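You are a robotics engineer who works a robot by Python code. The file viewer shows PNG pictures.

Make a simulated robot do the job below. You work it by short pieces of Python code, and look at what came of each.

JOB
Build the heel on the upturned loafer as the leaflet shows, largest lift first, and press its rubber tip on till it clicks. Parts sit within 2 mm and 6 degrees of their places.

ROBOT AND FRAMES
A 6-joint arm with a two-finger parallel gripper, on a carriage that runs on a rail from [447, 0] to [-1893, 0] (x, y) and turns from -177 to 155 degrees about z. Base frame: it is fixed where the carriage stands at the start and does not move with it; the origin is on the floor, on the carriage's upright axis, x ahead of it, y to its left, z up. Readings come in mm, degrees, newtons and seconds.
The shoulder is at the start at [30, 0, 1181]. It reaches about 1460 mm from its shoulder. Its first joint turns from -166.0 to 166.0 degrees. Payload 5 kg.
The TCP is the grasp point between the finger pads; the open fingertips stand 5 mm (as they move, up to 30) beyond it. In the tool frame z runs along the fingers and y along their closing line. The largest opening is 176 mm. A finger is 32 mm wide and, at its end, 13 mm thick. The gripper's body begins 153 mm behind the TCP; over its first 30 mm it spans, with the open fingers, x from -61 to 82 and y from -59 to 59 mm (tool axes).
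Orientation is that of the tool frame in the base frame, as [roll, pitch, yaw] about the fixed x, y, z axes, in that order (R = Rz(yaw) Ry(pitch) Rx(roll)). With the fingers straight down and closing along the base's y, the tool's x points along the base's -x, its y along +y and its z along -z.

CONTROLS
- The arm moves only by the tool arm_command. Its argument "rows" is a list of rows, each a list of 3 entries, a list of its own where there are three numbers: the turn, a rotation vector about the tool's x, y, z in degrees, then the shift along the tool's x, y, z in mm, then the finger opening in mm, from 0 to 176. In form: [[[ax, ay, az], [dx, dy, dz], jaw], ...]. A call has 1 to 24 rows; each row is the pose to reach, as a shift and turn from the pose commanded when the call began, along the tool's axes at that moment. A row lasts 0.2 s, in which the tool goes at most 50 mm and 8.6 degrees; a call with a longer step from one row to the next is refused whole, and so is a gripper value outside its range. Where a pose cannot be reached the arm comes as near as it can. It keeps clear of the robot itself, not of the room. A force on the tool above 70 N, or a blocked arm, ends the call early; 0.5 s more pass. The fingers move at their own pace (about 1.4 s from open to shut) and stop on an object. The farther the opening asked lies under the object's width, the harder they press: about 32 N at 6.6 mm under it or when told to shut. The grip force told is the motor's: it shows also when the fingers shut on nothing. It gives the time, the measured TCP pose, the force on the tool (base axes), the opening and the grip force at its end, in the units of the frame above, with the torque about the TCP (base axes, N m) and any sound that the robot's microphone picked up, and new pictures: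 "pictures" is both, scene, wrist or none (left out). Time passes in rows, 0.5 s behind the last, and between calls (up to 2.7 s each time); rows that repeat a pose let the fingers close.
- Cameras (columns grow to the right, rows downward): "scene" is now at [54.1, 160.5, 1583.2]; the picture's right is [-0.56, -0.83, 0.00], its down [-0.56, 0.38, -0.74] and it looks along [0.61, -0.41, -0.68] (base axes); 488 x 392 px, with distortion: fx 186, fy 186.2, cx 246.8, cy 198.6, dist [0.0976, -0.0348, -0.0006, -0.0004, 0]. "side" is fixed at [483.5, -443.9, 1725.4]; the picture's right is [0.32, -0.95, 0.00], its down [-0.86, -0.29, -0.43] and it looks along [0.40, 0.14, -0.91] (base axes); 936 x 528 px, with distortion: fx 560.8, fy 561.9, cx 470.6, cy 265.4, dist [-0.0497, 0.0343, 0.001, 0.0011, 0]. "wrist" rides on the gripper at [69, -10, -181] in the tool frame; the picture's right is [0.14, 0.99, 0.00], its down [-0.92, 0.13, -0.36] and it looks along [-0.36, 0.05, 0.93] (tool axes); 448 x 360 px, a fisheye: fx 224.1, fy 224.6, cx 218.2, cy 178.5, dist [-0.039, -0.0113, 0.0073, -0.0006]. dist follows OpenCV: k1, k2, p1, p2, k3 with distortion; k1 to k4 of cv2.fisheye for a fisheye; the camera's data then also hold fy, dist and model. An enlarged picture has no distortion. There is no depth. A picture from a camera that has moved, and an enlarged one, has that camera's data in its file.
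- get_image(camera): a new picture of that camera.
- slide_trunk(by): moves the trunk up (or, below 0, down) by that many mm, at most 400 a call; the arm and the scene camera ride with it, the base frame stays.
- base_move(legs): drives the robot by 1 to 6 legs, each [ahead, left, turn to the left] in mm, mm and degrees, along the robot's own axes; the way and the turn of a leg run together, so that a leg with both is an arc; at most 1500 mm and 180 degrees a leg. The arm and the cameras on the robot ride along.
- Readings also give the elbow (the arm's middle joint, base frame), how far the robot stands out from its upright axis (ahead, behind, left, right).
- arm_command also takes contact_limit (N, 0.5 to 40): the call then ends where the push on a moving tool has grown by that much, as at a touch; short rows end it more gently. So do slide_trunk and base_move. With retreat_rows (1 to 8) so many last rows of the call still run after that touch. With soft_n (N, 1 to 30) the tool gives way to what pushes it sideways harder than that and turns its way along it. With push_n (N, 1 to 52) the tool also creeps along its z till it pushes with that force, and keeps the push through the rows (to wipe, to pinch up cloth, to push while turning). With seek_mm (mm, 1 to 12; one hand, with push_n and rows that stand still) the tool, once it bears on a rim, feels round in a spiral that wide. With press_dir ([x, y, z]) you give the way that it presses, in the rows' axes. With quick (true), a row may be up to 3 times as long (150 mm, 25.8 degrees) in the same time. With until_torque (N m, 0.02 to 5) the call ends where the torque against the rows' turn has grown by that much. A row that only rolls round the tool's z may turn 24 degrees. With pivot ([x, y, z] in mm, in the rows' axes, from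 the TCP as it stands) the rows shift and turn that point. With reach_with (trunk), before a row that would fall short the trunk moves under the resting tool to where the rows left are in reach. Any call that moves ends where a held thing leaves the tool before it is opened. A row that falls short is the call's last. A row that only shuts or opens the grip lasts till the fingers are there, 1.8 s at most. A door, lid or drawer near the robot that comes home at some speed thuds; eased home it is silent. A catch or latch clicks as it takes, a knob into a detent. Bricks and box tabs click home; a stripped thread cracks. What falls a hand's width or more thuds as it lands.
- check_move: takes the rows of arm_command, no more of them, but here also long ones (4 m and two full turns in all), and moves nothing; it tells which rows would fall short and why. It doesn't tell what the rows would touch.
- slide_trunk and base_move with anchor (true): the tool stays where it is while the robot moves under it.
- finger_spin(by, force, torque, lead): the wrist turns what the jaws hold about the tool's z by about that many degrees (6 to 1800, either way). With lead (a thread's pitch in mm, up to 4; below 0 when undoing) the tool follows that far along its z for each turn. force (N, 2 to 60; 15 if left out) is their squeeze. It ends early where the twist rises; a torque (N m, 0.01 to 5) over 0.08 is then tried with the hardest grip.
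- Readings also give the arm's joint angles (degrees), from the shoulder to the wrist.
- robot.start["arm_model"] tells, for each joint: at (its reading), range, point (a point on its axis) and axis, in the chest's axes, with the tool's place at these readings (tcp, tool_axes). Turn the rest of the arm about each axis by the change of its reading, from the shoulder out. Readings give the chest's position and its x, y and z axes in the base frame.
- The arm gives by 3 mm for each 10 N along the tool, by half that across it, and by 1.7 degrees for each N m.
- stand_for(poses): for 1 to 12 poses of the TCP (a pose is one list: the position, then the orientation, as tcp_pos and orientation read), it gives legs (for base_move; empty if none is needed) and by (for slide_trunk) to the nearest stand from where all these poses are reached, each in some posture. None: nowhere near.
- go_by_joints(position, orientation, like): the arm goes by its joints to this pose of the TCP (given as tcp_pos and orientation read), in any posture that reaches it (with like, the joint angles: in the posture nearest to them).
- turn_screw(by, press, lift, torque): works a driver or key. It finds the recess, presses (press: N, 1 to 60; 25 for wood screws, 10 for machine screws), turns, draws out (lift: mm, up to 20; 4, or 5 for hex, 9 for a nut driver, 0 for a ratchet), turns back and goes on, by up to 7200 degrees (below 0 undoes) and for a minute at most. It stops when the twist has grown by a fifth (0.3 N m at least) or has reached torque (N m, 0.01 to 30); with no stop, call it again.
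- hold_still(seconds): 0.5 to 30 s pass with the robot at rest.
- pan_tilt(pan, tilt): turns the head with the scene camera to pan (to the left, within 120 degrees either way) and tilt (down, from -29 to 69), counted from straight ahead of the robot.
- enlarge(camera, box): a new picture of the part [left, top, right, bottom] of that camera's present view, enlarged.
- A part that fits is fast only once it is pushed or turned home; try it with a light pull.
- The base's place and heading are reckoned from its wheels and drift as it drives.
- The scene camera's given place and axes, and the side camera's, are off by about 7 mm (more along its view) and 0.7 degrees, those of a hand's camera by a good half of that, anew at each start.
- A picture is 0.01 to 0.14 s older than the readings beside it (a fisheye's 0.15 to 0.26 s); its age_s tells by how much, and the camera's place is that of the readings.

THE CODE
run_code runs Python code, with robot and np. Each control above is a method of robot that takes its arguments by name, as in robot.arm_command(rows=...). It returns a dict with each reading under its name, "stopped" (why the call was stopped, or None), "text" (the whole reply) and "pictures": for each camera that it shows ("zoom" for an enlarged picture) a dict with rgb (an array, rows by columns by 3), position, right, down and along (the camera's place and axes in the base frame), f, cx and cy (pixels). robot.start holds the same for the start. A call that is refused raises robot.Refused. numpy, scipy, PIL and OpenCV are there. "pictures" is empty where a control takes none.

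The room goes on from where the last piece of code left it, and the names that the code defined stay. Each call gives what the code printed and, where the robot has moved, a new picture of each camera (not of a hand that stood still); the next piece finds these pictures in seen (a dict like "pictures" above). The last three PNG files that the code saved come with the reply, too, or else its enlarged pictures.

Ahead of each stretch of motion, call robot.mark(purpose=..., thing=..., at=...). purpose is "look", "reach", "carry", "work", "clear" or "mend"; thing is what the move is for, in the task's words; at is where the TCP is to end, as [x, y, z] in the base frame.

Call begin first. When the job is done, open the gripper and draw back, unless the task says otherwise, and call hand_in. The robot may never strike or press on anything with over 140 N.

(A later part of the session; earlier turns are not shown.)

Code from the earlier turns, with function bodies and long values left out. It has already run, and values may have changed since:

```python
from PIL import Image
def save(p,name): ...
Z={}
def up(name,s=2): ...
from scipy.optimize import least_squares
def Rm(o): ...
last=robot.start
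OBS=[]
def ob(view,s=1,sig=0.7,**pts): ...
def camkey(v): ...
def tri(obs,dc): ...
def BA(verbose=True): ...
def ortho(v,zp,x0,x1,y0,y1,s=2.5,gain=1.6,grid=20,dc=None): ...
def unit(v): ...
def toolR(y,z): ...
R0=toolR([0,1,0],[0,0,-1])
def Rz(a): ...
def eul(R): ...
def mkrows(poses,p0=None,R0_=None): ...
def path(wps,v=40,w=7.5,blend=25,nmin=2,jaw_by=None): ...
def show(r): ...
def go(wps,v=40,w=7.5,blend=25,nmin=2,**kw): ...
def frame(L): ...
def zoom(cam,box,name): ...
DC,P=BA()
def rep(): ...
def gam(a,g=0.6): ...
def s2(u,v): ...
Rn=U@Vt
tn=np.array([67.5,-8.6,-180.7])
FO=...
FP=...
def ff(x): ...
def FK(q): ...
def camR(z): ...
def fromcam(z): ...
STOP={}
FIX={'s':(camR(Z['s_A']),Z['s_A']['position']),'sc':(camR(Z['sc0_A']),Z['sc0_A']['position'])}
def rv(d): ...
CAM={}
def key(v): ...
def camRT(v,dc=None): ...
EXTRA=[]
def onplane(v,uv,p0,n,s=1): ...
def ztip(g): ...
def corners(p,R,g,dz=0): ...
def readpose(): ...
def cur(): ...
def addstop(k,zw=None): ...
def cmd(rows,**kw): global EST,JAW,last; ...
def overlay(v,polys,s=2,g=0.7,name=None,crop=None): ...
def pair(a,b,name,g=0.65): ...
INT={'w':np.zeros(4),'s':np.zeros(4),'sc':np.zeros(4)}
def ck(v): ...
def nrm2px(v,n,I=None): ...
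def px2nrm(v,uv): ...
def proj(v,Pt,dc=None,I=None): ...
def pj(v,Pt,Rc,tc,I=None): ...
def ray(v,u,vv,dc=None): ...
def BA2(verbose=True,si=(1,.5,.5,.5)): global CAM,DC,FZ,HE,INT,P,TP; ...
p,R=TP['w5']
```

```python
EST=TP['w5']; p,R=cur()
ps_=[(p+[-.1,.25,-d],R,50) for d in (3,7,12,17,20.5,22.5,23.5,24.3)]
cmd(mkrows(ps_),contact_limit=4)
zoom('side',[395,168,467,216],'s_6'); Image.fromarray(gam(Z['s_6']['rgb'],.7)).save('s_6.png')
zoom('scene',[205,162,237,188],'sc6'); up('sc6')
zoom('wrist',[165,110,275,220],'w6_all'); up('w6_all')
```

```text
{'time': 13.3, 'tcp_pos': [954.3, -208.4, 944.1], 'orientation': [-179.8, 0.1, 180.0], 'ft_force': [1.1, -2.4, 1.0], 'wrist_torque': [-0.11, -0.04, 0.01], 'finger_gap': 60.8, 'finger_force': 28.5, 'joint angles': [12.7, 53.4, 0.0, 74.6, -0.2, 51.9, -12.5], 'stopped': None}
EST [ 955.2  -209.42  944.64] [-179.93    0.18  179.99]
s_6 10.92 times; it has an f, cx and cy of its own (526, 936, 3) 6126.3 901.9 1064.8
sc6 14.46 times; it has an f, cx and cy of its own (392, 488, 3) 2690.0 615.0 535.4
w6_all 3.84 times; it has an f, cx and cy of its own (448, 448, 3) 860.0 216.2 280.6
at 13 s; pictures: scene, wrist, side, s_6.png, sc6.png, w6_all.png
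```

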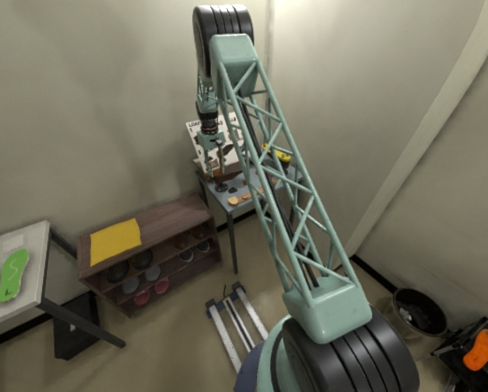

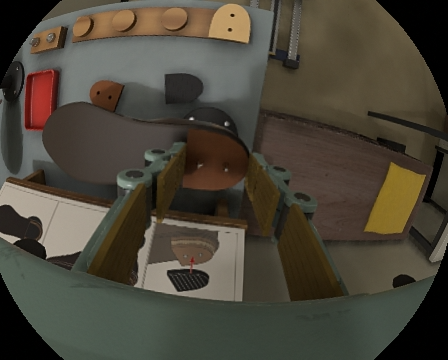

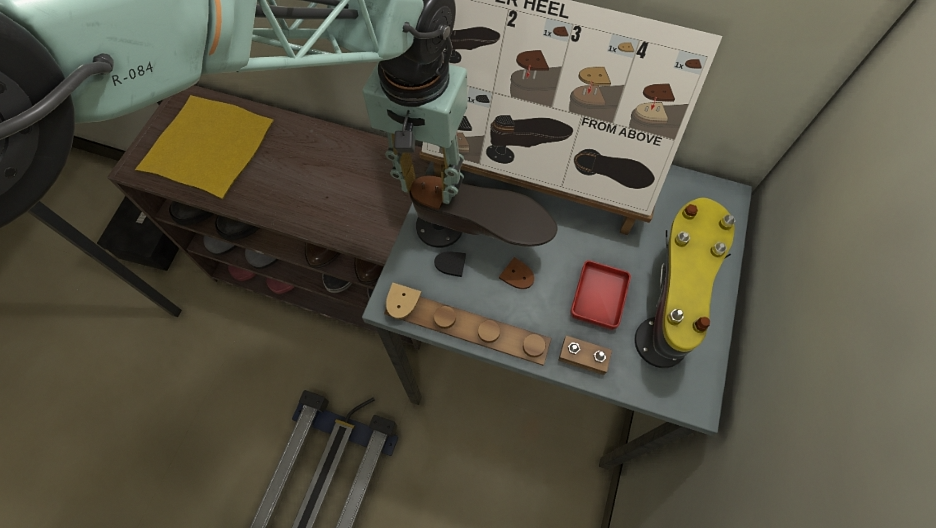

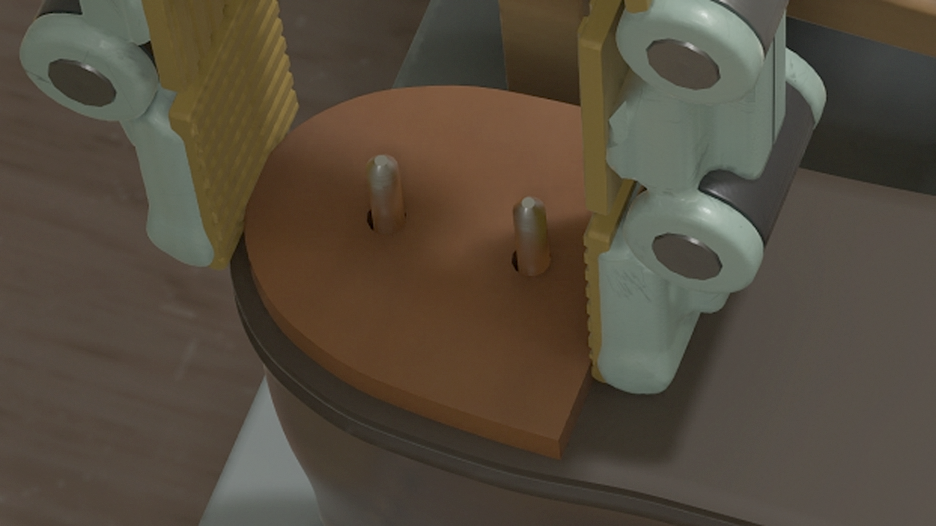

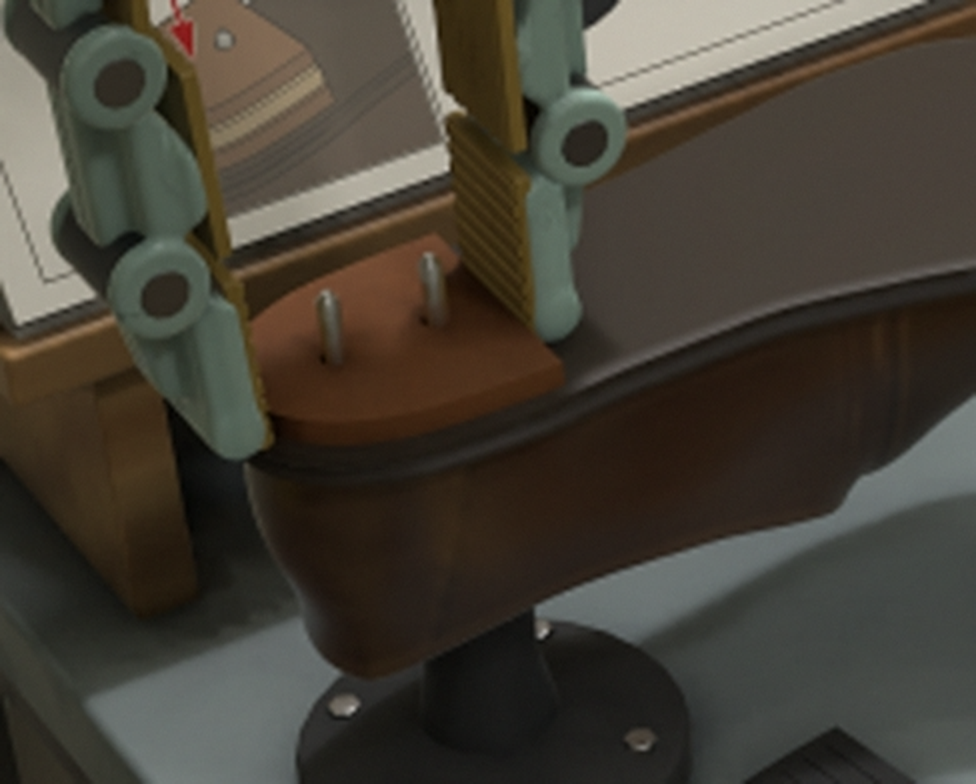

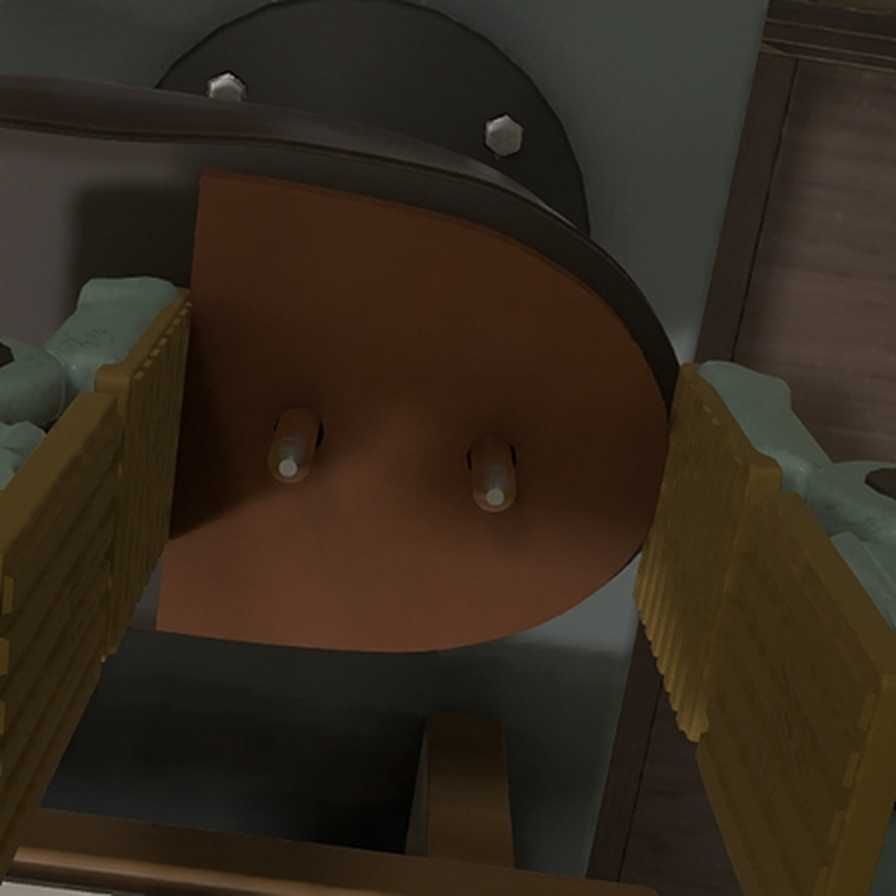

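```python
addstop('w6',Z['w6_all'])
ob('w6_all',2,a61=(157,629),a62=(201,177),PF=(288,467),PB=(495,495.5),bolt2=(504,135))
ob('s_6',sig=1,a62=(558,439),PF=(529,203),PB=(382,160.5))
ob('sc6',2,a61=(436,234),a62=(563,365))
BA2(False)
p,R=TP['w6']; print(p,eul(R))
for k in ['a61','a62','PF','PB','PFb','PBb','BF','BB','B1','B2']: print(k,P[k],R.T@(P[k]-p))
oB,fB,nB=frame('B'); b=onplane('w4_B',(480,200),oB,[0,0,1],2); print((b-oB)@fB)
```

```text
stop w6 [ 954.04 -209.07  945.08] [-179.8     0.07  179.97] [array([ 953.96, -209.16,  945.01]), array([ 954.3, -208.4,  944.1]), array([ 953.86, -209.66,  946.13])] est [ 955.2  -209.42  944.64] [-179.93    0.18  179.99]
rms 0.801250156675016 max 4.061156186288745 he [-0.27  1.59  4.32  0.19  0.22 -0.51] [  64.44   -8.46 -177.25] sc [10.04  0.41  9.16  0.04 -0.81  0.7 ] s [-8.62  6.07  1.88  0.64  0.44 -0.05] fz [27.21  4.35 15.55 39.4  90.1   2.3 ] {'w': array([-0.12, -0.16, -0.28, -0.12]), 's': array([-0.46, -0.05, -0.64, -0.03]), 'sc': array([0.3 , 0.43, 0.15, 0.02])} pitch 23.862885543006215
[('w4_P', 'a4B', [2.6, 2.0]), ('sc4', 'a4B', [2.7, -1.3]), ('sc4', 'a4F', [2.4, -1.5]), ('s_4', 'a4B', [-0.1, 2.8]), ('w4_C', 'C1', [1.0, -2.4]), ('w0_rack', 'C2', [-0.7, 2.4])]
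[ 954.97 -209.23  945.38] [-179.8     0.15  179.86]
a61 [ 982.56 -239.71  920.38] [-27.6  -30.33  25.19]
a62 [ 924.51 -239.45  919.36] [ 30.45 -30.21  26.04]
PF [ 953.04 -224.9   936.69] [  1.92 -15.65   8.75]
PB [ 953.01 -201.03  936.7 ] [2.01 8.22 8.65]
PFb [ 952.76 -224.94  915.05] [  2.25 -15.61  30.38]
PBb [ 952.57 -201.01  915.22] [ 2.51  8.32 30.13]
BF [ 794.53 -216.22  822.46] [160.75  -6.96 122.53]
BB [ 770.65 -216.15  822.16] [184.64  -6.96 122.76]
B1 [ 809.57 -189.24  822.11] [145.78  20.05 122.82]
B2 [ 809.55 -243.05  822.14] [145.67 -33.75 122.98]
-31.916467825146313
at 13 s; pictures: none, as the robot has not moved
```

```python
EST=TP['w6']; p,R=cur()
robot.mark(purpose='clear',thing='largest lift',at=(p+[0,0,35]).tolist())
cmd(mkrows([(p,R,70),(p+[0,0,8],R,70),(p+[0,0,35],R,70)]))
oB=(P['BF']+P['BB'])/2; oB[2]=822.2; gB=oB+[-2.5,0,24.4]; RB=Rz(89.9)@R0
robot.mark(purpose='reach',thing='middle lift',at=gB.tolist())
go([(np.array([800,-216,945.]),Rz(80)@R0,70),(gB+[0,0,45],RB,70),(gB+[0,0,1],RB,70)],v=26,w=8,blend=25)
zoom('wrist',[165,110,275,220],'w7_all'); up('w7_all')
zoom('scene',[220,186,250,210],'sc7'); up('sc7')
zoom('side',[395,168,467,216],'s_7'); Image.fromarray(gam(Z['s_7']['rgb'],.7)).save('s_7.png')
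addstop('w7',Z['w7_all'])
```

```text
{'time': 14.6, 'tcp_pos': [953.6, -209.0, 982.2], 'orientation': [-179.6, 0.3, 180.0], 'ft_force': [0.5, -0.2, -0.7], 'wrist_torque': [0.03, 0.1, -0.02], 'finger_gap': 69.6, 'finger_force': 0.0, 'joint angles': [12.7, 51.4, 0.0, 74.1, -0.2, 54.2, -12.5], 'stopped': None}
EST [ 954.97 -209.22  980.38] [-179.8     0.15  179.86]
{'time': 18.2, 'tcp_pos': [779.1, -214.9, 848.0], 'orientation': [179.9, 0.2, -90.4], 'ft_force': [0.1, 1.0, -0.7], 'wrist_torque': [0.0, 0.0, 0.03], 'finger_gap': 69.6, 'finger_force': 0.1, 'joint angles': [16.1, 48.9, 0.0, 103.2, 0.3, 28.0, -106.1], 'stopped': None}
EST [ 780.09 -216.19  847.6 ] [180.    0.  -90.1]
w7_all 3.84 times; it has an f, cx and cy of its own (448, 448, 3) 860.0 216.2 280.6
sc7 14.46 times; it has an f, cx and cy of its own (392, 488, 3) 2690.0 414.1 204.7
s_7 10.92 times; it has an f, cx and cy of its own (526, 936, 3) 6126.3 901.9 1064.8
stop w7 [ 778.92 -214.87  847.46] [179.93   0.16 -90.33] [array([ 778.14, -215.05,  846.43]), array([ 779.1, -214.9,  848. ]), array([ 779.51, -214.67,  847.95])] est [ 780.09 -216.19  847.6 ] [180.    0.  -90.1]
at 18 s; pictures: scene, wrist, side, w7_all.png, sc7.png, s_7.png
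```

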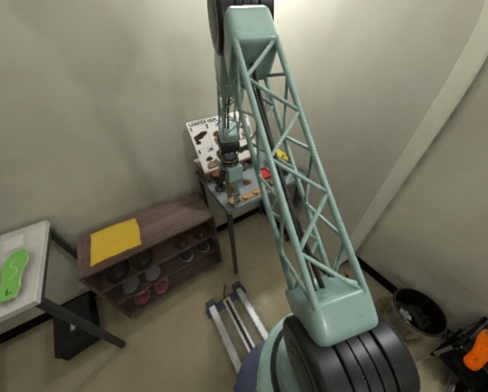

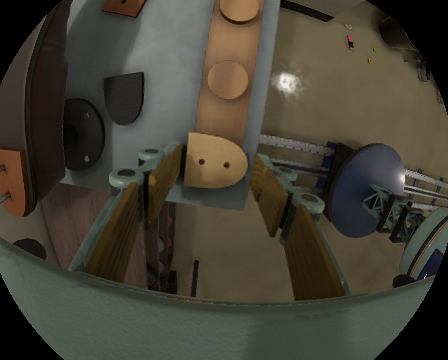

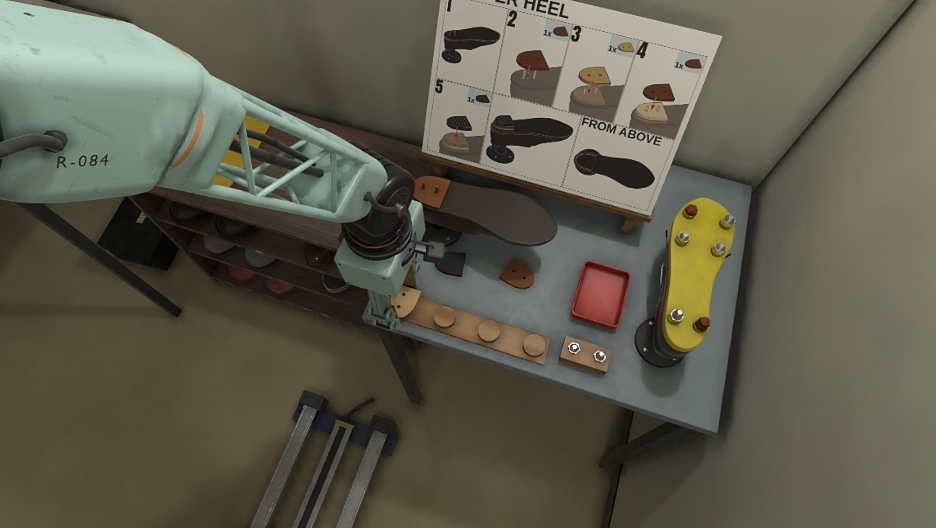

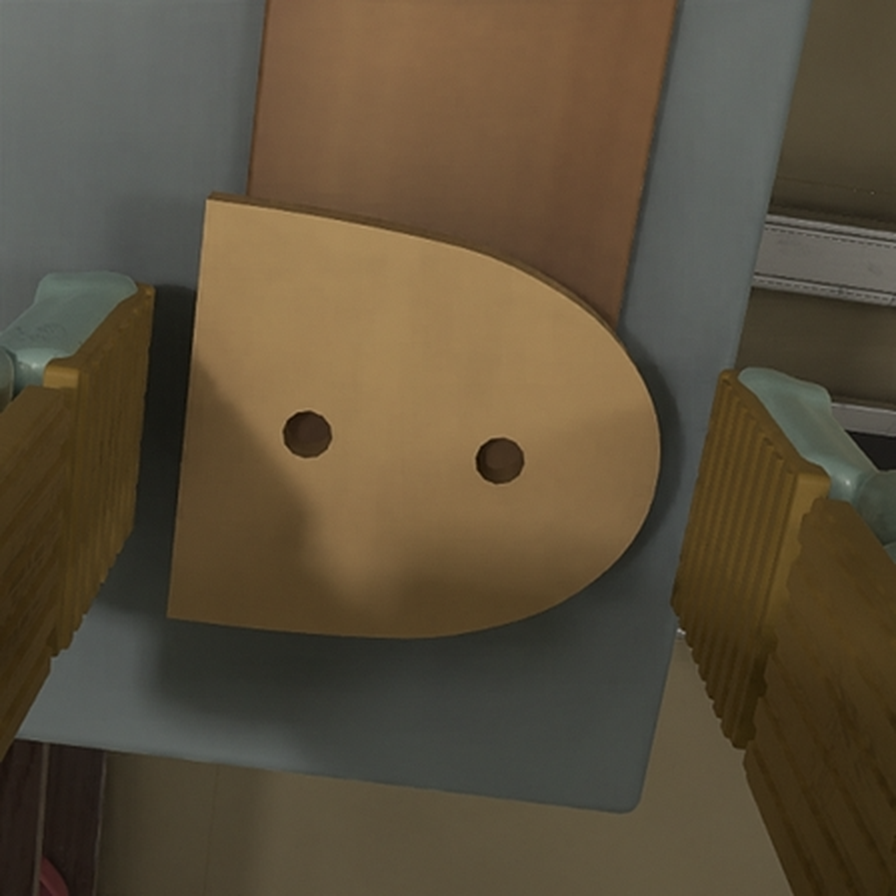

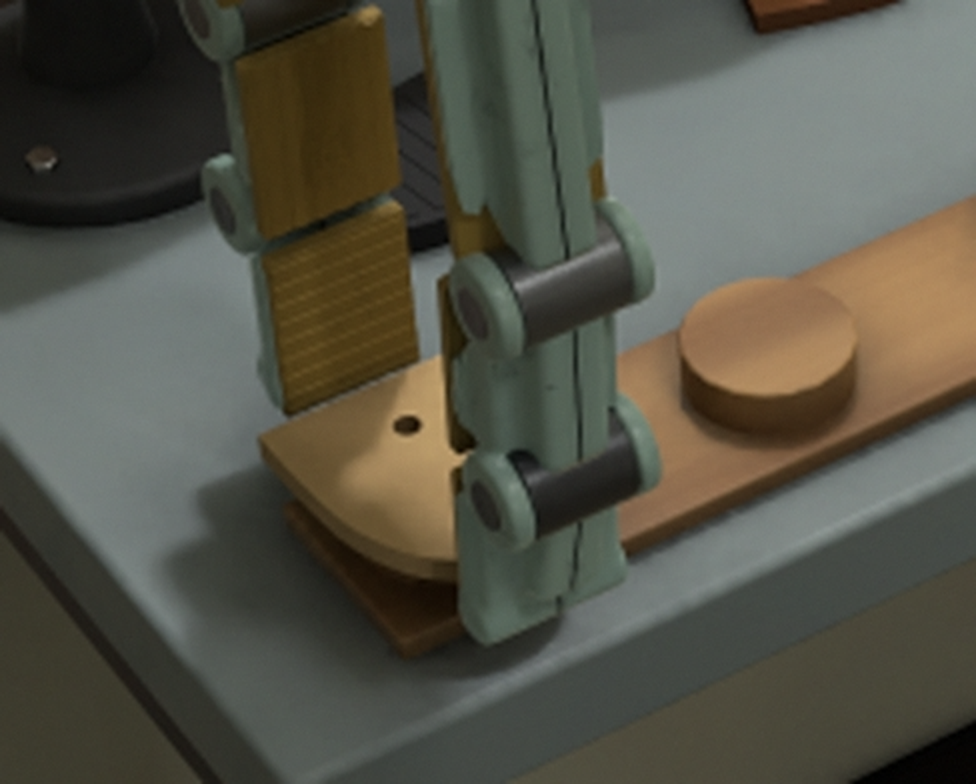

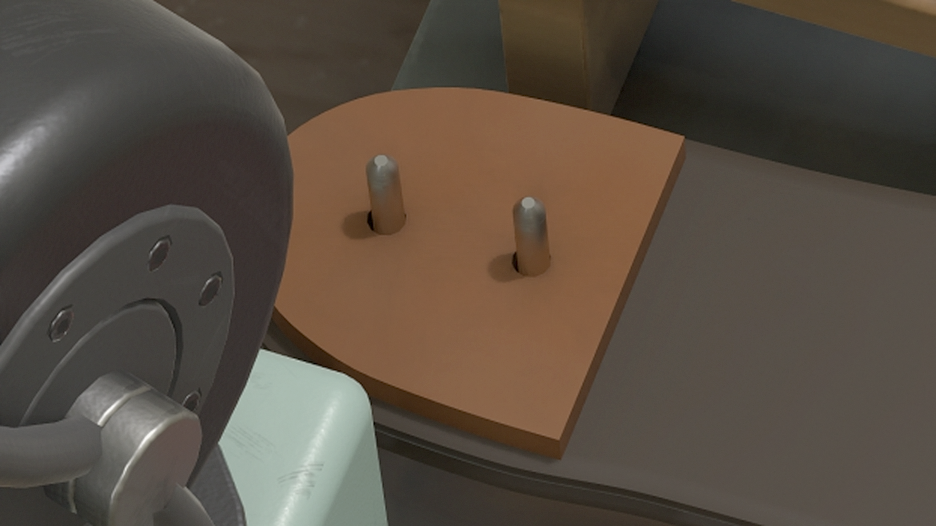

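```python
ob('w7_all',2,BF=(307.5,434),BB=(499.5,461),B1=(167,617),B2=(207,199))
BA2(False)
p,R=TP['w7']; print(p,eul(R))
for k in ['BF','BB','B1','B2']: print(k,P[k],R.T@(P[k]-p))
zoom('wrist',[90,62,160,132],'w7_T'); Image.fromarray(gam(Z['w7_T']['rgb'],.6)).resize((896,896),Image.LANCZOS).save('w7_T.png')
```

```text
rms 0.7909947563337695 max 4.149190725664744 he [-0.32  1.7   4.19  0.22  0.23 -0.52] [  64.38   -8.5  -177.41] sc [ 9.94  0.16  8.65  0.03 -0.8   0.68] s [-8.39  5.71  1.39  0.61  0.42 -0.05] fz [27.19  4.22 15.57 39.42 90.17  2.37] {'w': array([-0.26, -0.16, -0.26, -0.11]), 's': array([-0.53, -0.05, -0.65, -0.03]), 'sc': array([0.24, 0.41, 0.15, 0.02])} pitch 23.881809666731947
[('w4_P', 'a4B', [2.6, 2.0]), ('sc4', 'a4B', [2.7, -1.3]), ('sc4', 'a4F', [2.4, -1.5]), ('s_4', 'a4B', [-0.1, 2.8]), ('w4_C', 'C1', [1.0, -2.4]), ('w0_rack', 'C2', [-0.7, 2.4])]
[ 779.73 -215.04  847.56] [179.94   0.16 -90.32]
BF [ 794.04 -216.28  822.66] [  1.23 -14.35  24.88]
BB [ 770.13 -216.17  822.4 ] [ 1.25  9.56 25.16]
B1 [ 809.08 -189.28  822.33] [-25.86 -29.24  25.28]
B2 [ 809.05 -243.11  822.37] [ 27.97 -29.51  25.08]
w7_T 4.14 times; it has an f, cx and cy of its own (448, 448, 3) 928.5 699.6 641.3
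at 18 s; pictures: w7_T.png
```

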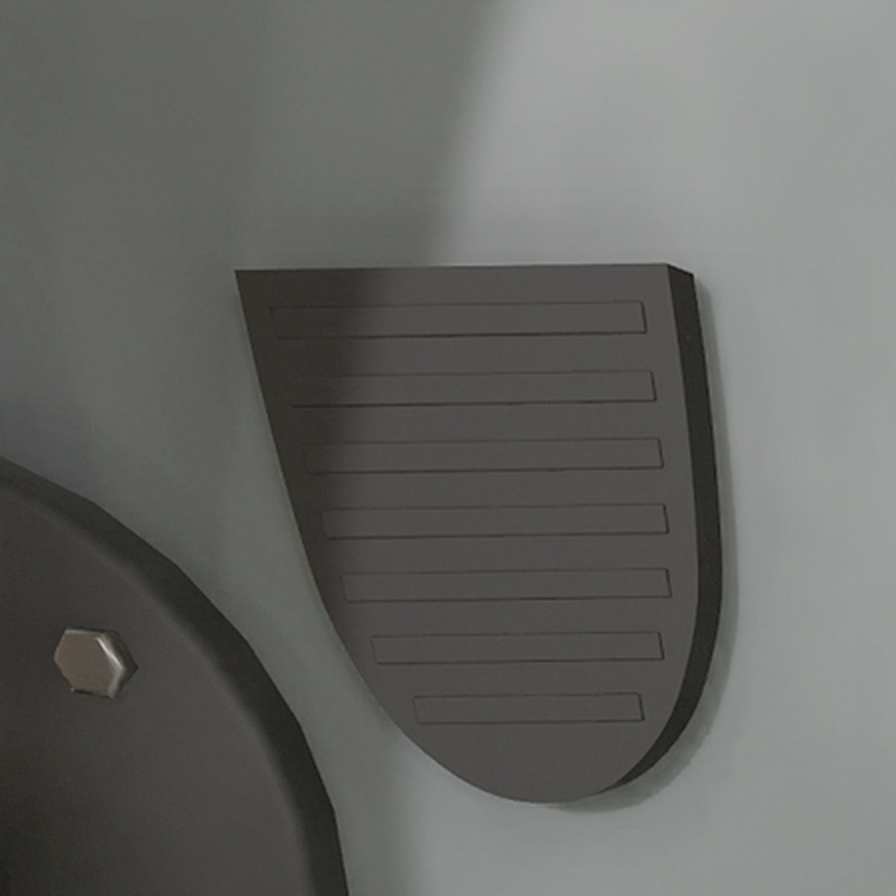

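```python
ob('w7_T',2,T1=(234,270),T2=(668,264))
EST=TP['w7']
cmd([[[0,0,0],[0,0,.8],63],[[0,0,0],[0,0,.8],48]])
if 55<last['finger_gap']<61:
    pm=(P['PF']+P['PB'])/2; hov=np.array([pm[0]+1.25,pm[1]+2.4,970.5])
    robot.mark(purpose='carry',thing='middle lift',at=(hov-[0,0,20]).tolist())
    p,R=cur()
    go([(p+[0,0,40],R,48),(np.array([830,-213,975.]),Rz(40)@R0,48),(hov+[-8,0,14],R0,48),(hov,R0,48)],v=28,w=8,blend=20)
    zoom('side',[395,160,467,208],'s_8'); Image.fromarray(gam(Z['s_8']['rgb'],.7)).save('s_8.png')
    zoom('scene',[205,158,237,184],'sc8'); up('sc8')
    zoom('wrist',[165,110,275,220],'w8_all'); up('w8_all')
    addstop('w8',Z['w8_all'])
```

```text
{'time': 19.1, 'tcp_pos': [780.1, -216.2, 846.3], 'orientation': [179.9, 0.2, -90.4], 'ft_force': [-0.1, 0.5, 0.4], 'wrist_torque': [-0.01, 0.0, 0.01], 'finger_gap': 58.9, 'finger_force': 30.7, 'joint angles': [16.1, 49.0, 0.0, 103.0, 0.4, 28.0, -106.2], 'stopped': None}
EST [ 779.73 -215.04  846.76] [179.94   0.16 -90.32]
{'time': 22.6, 'tcp_pos': [953.6, -209.6, 969.4], 'orientation': [-179.9, 0.2, -179.8], 'ft_force': [0.0, -0.5, -0.4], 'wrist_torque': [0.0, -0.04, 0.03], 'finger_gap': 58.9, 'finger_force': 31.2, 'joint angles': [12.7, 52.1, 0.0, 74.2, -0.1, 53.4, -12.8], 'stopped': None}
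EST [ 954.02 -210.59  970.5 ] [-180.   -0. -180.]
s_8 10.89 times; it has an f, cx and cy of its own (526, 936, 3) 6105.3 900.9 1149.4
sc8 14.46 times; it has an f, cx and cy of its own (392, 488, 3) 2690.0 615.0 591.9
w8_all 3.84 times; it has an f, cx and cy of its own (448, 448, 3) 860.0 216.2 280.6
stop w8 [ 954.01 -209.51  969.21] [-179.87    0.23 -179.82] [array([ 954.46, -208.82,  969.3 ]), array([ 953.6, -209.6,  969.4]), array([ 953.96, -210.11,  968.94])] est [ 954.02 -210.59  970.5 ] [-180.   -0. -180.]
at 23 s; pictures: scene, wrist, side, s_8.png, sc8.png, w8_all.png
```

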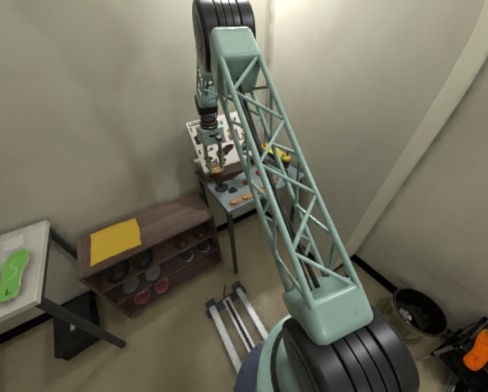

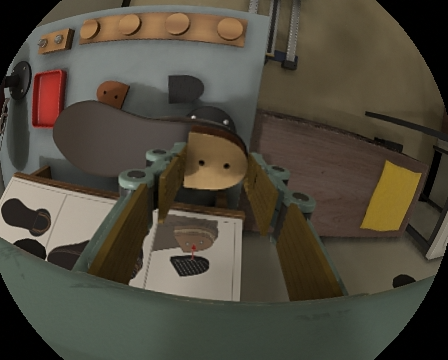

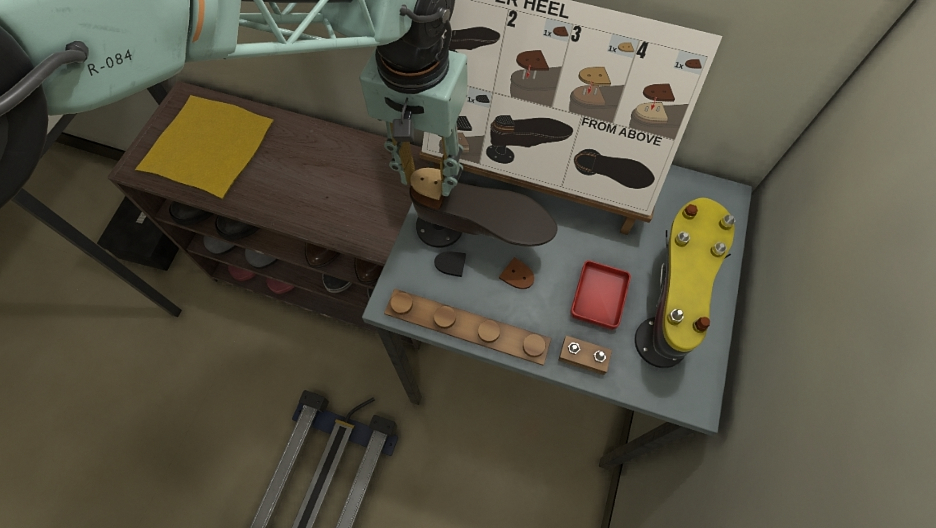

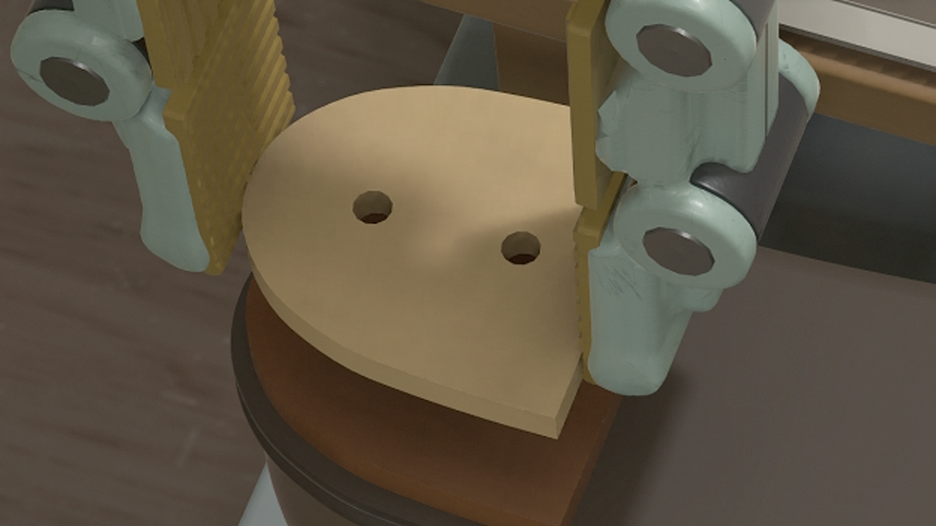

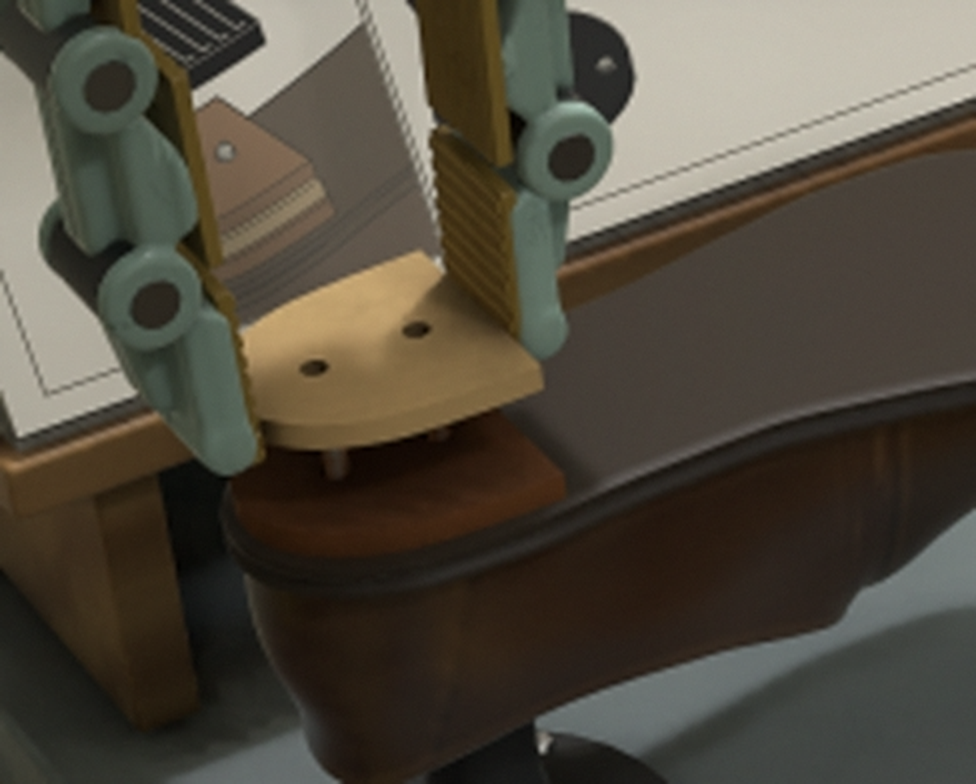

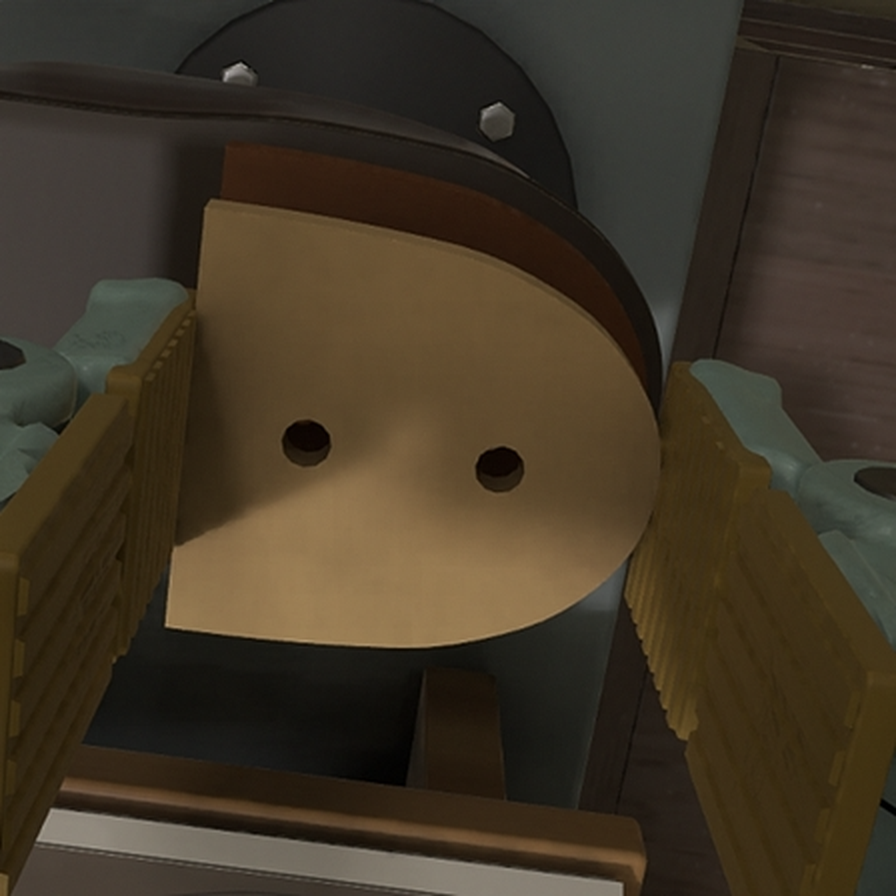

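```python
ob('w8_all',2,b8F=(306,443),b8B=(499.5,469.5),b81=(165,627),b82=(205,207),bolt2=(497,122))
ob('s_8',sig=1,b8F=(520.5,248),b8B=(372.5,207),b82=(556,418))
ob('sc8',2,b8F=(416,329.5),b8B=(314,368),b81=(421,250),b82=(541,369))
BA2(False)
p,R=TP['w8']; print(p,eul(R))
for k in ['b8F','b8B','b81','b82']: print(k,P[k],R.T@(P[k]-p))
print(P['PF']-P['b8F'],P['PB']-P['b8B'],frame('b8'),P['PF'],P['PFb']); print(P['PF']-P['a5F'],P['PB']-P['a5B'],P['a61'],P['a62'])
```

```text
rms 0.7705510076109618 max 4.231194822017005 he [-0.4   1.6   4.23  0.24  0.28 -0.52] [  64.45   -8.58 -177.34] sc [10.09  0.03  8.37  0.05 -0.82  0.67] s [-8.41  6.02  1.37  0.64  0.42 -0.04] fz [27.12  4.23 15.57 39.34 90.01  2.39] {'w': array([-0.33, -0.11, -0.35,  0.15]), 's': array([-0.54, -0.06, -0.66, -0.03]), 'sc': array([0.25, 0.39, 0.1 , 0.01])} pitch 23.88878156881348
[('w4_P', 'a4B', [2.6, 2.1]), ('sc4', 'a4B', [2.8, -1.3]), ('sc4', 'a4F', [2.5, -1.4]), ('s_4', 'a4B', [-0.1, 2.8]), ('w4_C', 'C1', [1.1, -2.4]), ('w0_rack', 'C2', [-0.8, 2.4])]
[ 953.99 -209.47  969.23] [-179.94    0.26 -179.84]
b8F [ 953.23 -223.84  946.9 ] [  0.91 -14.35  22.34]
b8B [ 953.08 -199.95  946.76] [ 0.99  9.54 22.45]
b81 [ 980.11 -238.56  946.96] [-25.94 -29.14  22.42]
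b82 [ 926.86 -239.05  945.86] [ 27.32 -29.48  23.27]
[-0.45 -1.11 -9.98] [-0.33 -1.1  -9.82] (array([ 953.16, -211.9 ,  946.83]), array([ 0.01, -1.  , -0.01]), array([-0.02, -0.01,  1.  ])) [ 952.79 -224.95  936.92] [ 952.5  -224.98  915.27]
[-0.22  0.28 -8.09] [-0.13  0.29 -8.28] [ 982.33 -239.76  920.6 ] [ 924.22 -239.52  919.6 ]
at 23 s; pictures: none, as the robot has not moved
```

```python
EST=TP['w8']; p,R=cur(); R=Rz(-.25)@R
ps_=[(p+[-.15,-1.35,-d],R,48) for d in (1.5,4,8,13,17,19,20)]
cmd(mkrows(ps_),contact_limit=4)
zoom('side',[395,168,467,216],'s_9'); Image.fromarray(gam(Z['s_9']['rgb'],.7)).save('s_9.png')
zoom('scene',[205,162,237,188],'sc9'); up('sc9')
zoom('wrist',[165,110,275,220],'w9_all'); up('w9_all')
addstop('w9',Z['w9_all'])
```

```text
{'time': 24.4, 'tcp_pos': [953.2, -210.2, 951.9], 'orientation': [-179.9, 0.3, -179.8], 'ft_force': [0.0, 0.0, -0.6], 'wrist_torque': [0.03, 0.11, 0.01], 'finger_gap': 58.9, 'finger_force': 31.0, 'joint angles': [12.8, 53.0, 0.0, 74.7, 0.0, 52.0, -13.0], 'stopped': None}
EST [ 953.84 -210.81  949.23] [-179.94    0.26  179.91]
s_9 10.92 times; it has an f, cx and cy of its own (526, 936, 3) 6126.3 901.9 1064.8
sc9 14.46 times; it has an f, cx and cy of its own (392, 488, 3) 2690.0 615.0 535.4
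w9_all 3.84 times; it has an f, cx and cy of its own (448, 448, 3) 860.0 216.2 280.6
stop w9 [ 953.14 -210.46  951.65] [-179.9     0.26 -179.78] [array([ 953.82, -209.89,  950.92]), array([ 953.2, -210.2,  951.9]), array([ 952.4 , -211.29,  952.12])] est [ 953.84 -210.81  949.23] [-179.94    0.26  179.91]
at 24 s; pictures: scene, wrist, side, s_9.png, sc9.png, w9_all.png
```

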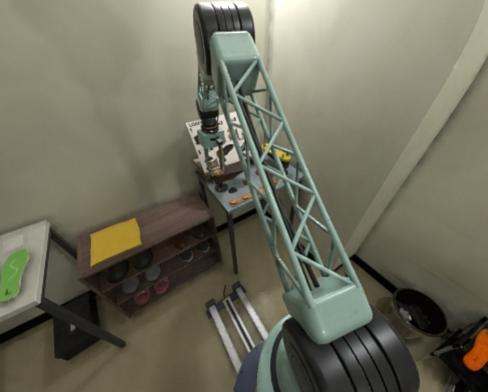

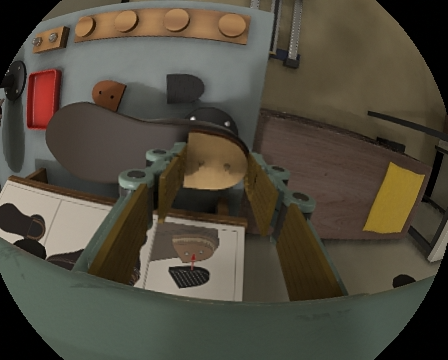

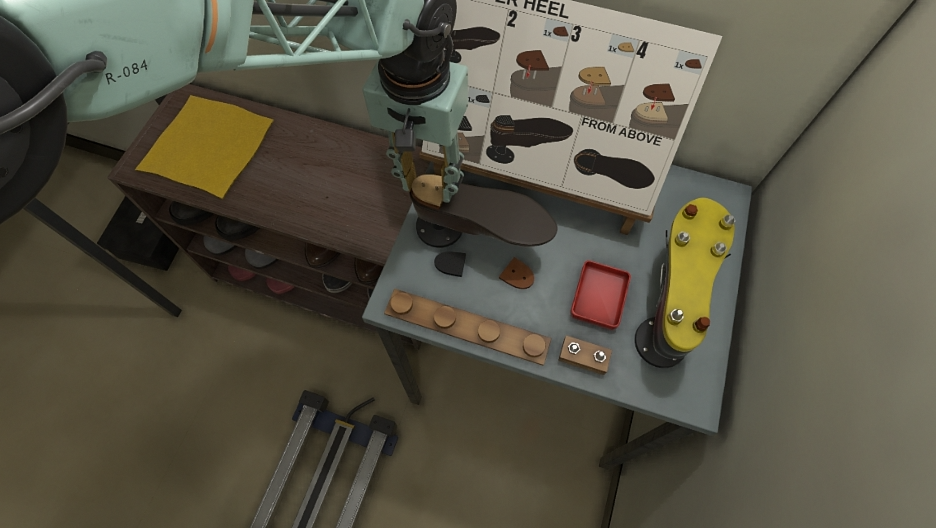

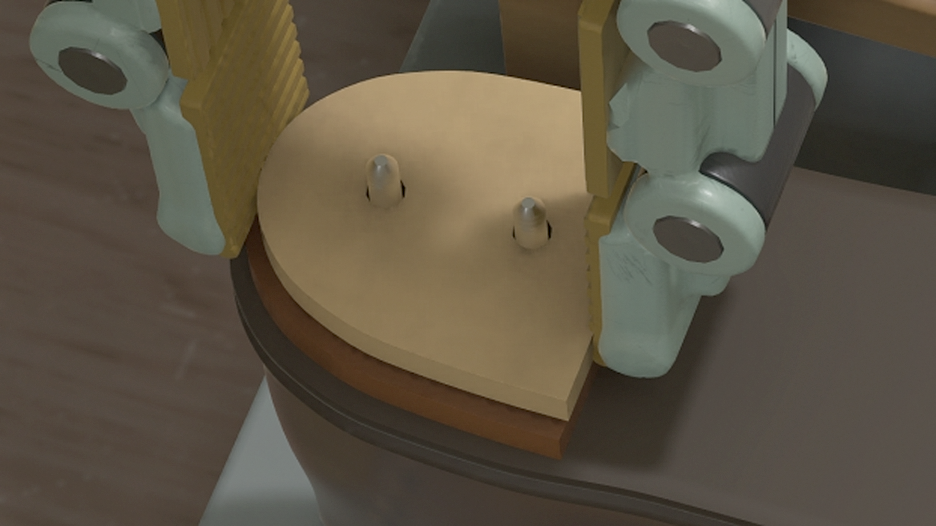

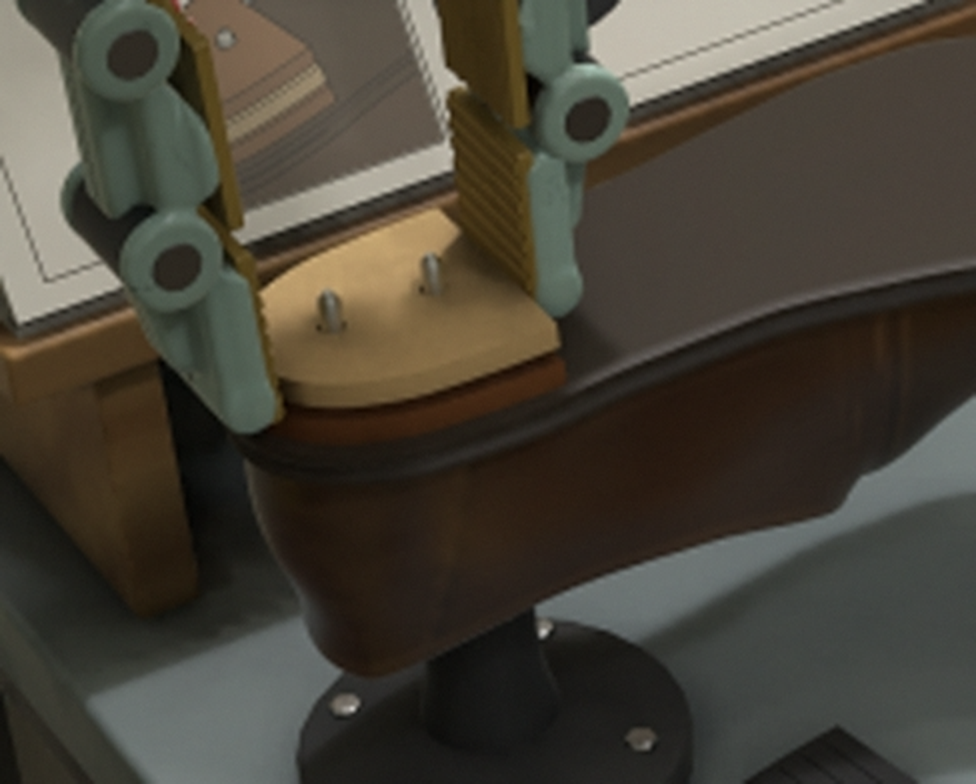

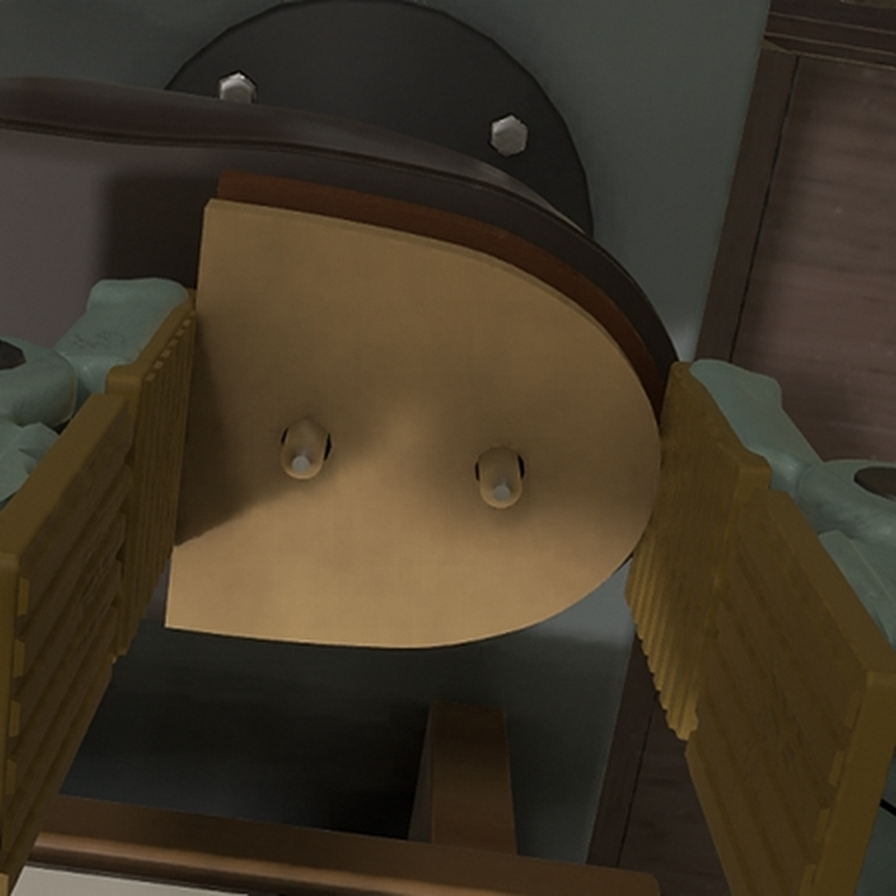

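```python
ob('w9_all',2,b91=(165,627),b92=(205,207),bolt2=(509,135),PF=(301,463.5),PB=(501.5,491))
ob('s_9',sig=1,b92=(566,400))
ob('sc9',2,b91=(437,208),b92=(556,327))
OBS=[o for o in OBS if not o[1].startswith('a4')]
BA2(False)
p,R=TP['w9']; print(p,eul(R))
for k in ['b91','b92','a61','a62','CF','CB','C1','C2','T1','T2','PF','PB','PFb','PBb']: print(k,P[k])
zC=np.mean([P[k][2] for k in ['CF','CB','C1','C2']]); zS=914.5
a=ortho('w4_C',zC,850,960,-460,-330,s=6,grid=10,gain=1.6); b=ortho('w0_shoe',zS,850,960,-460,-330,s=6,grid=10,gain=2); c=ortho('s_table',zS,850,960,-460,-330,s=6,grid=10,gain=2); d=ortho('s_table',zC,850,960,-460,-330,s=6,grid=10,gain=1.6)
Image.fromarray(np.vstack([np.hstack([a,d]),np.hstack([b,c])])).save('o1.png')
```

```text
rms 0.5808937843676982 max 2.5620688708774253 he [-0.72  1.38  4.1  -0.    0.25 -0.53] [  64.66   -8.94 -177.38] sc [ 5.24  0.79  5.66  0.1  -0.58  0.56] s [-5.69  1.14  1.62  0.07  0.2  -0.06] fz [27.35  4.32 15.57 39.11 89.95  2.5 ] {'w': array([-0.2 , -0.34,  0.  ,  0.23]), 's': array([-0.44, -0.14, -0.18, -0.01]), 'sc': array([0.57, 0.39, 0.08, 0.05])} pitch 23.990562660305834
[('w4_C', 'C1', [0.9, -2.6]), ('w1_all', 'T2', [2.3, -0.7]), ('w0_rack', 'C2', [-0.9, 2.2]), ('w6_all', 'a62', [2.0, -1.1]), ('s_table', 'C1', [1.2, -1.6]), ('s_6', 'a62', [2.0, -0.3])]
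[ 953.59 -210.48  951.2 ] [-179.88    0.36 -179.81]
b91 [ 980.38 -239.63  927.52]
b92 [ 926.62 -239.99  927.12]
a61 [ 982.7  -239.64  919.56]
a62 [ 924.43 -239.37  918.99]
CF [ 905.49 -382.96  805.02]
CB [ 898.53 -405.91  804.59]
C1 [ 886.49 -361.41  804.51]
C2 [ 933.66 -376.19  804.54]
T1 [ 911.68 -290.34  806.04]
T2 [ 867.24 -297.47  806.01]
PF [ 952.95 -224.94  936.08]
PB [ 952.9  -200.95  936.08]
PFb [ 952.81 -224.8   914.34]
PBb [ 952.66 -200.84  914.4 ]
at 24 s; pictures: o1.png
```

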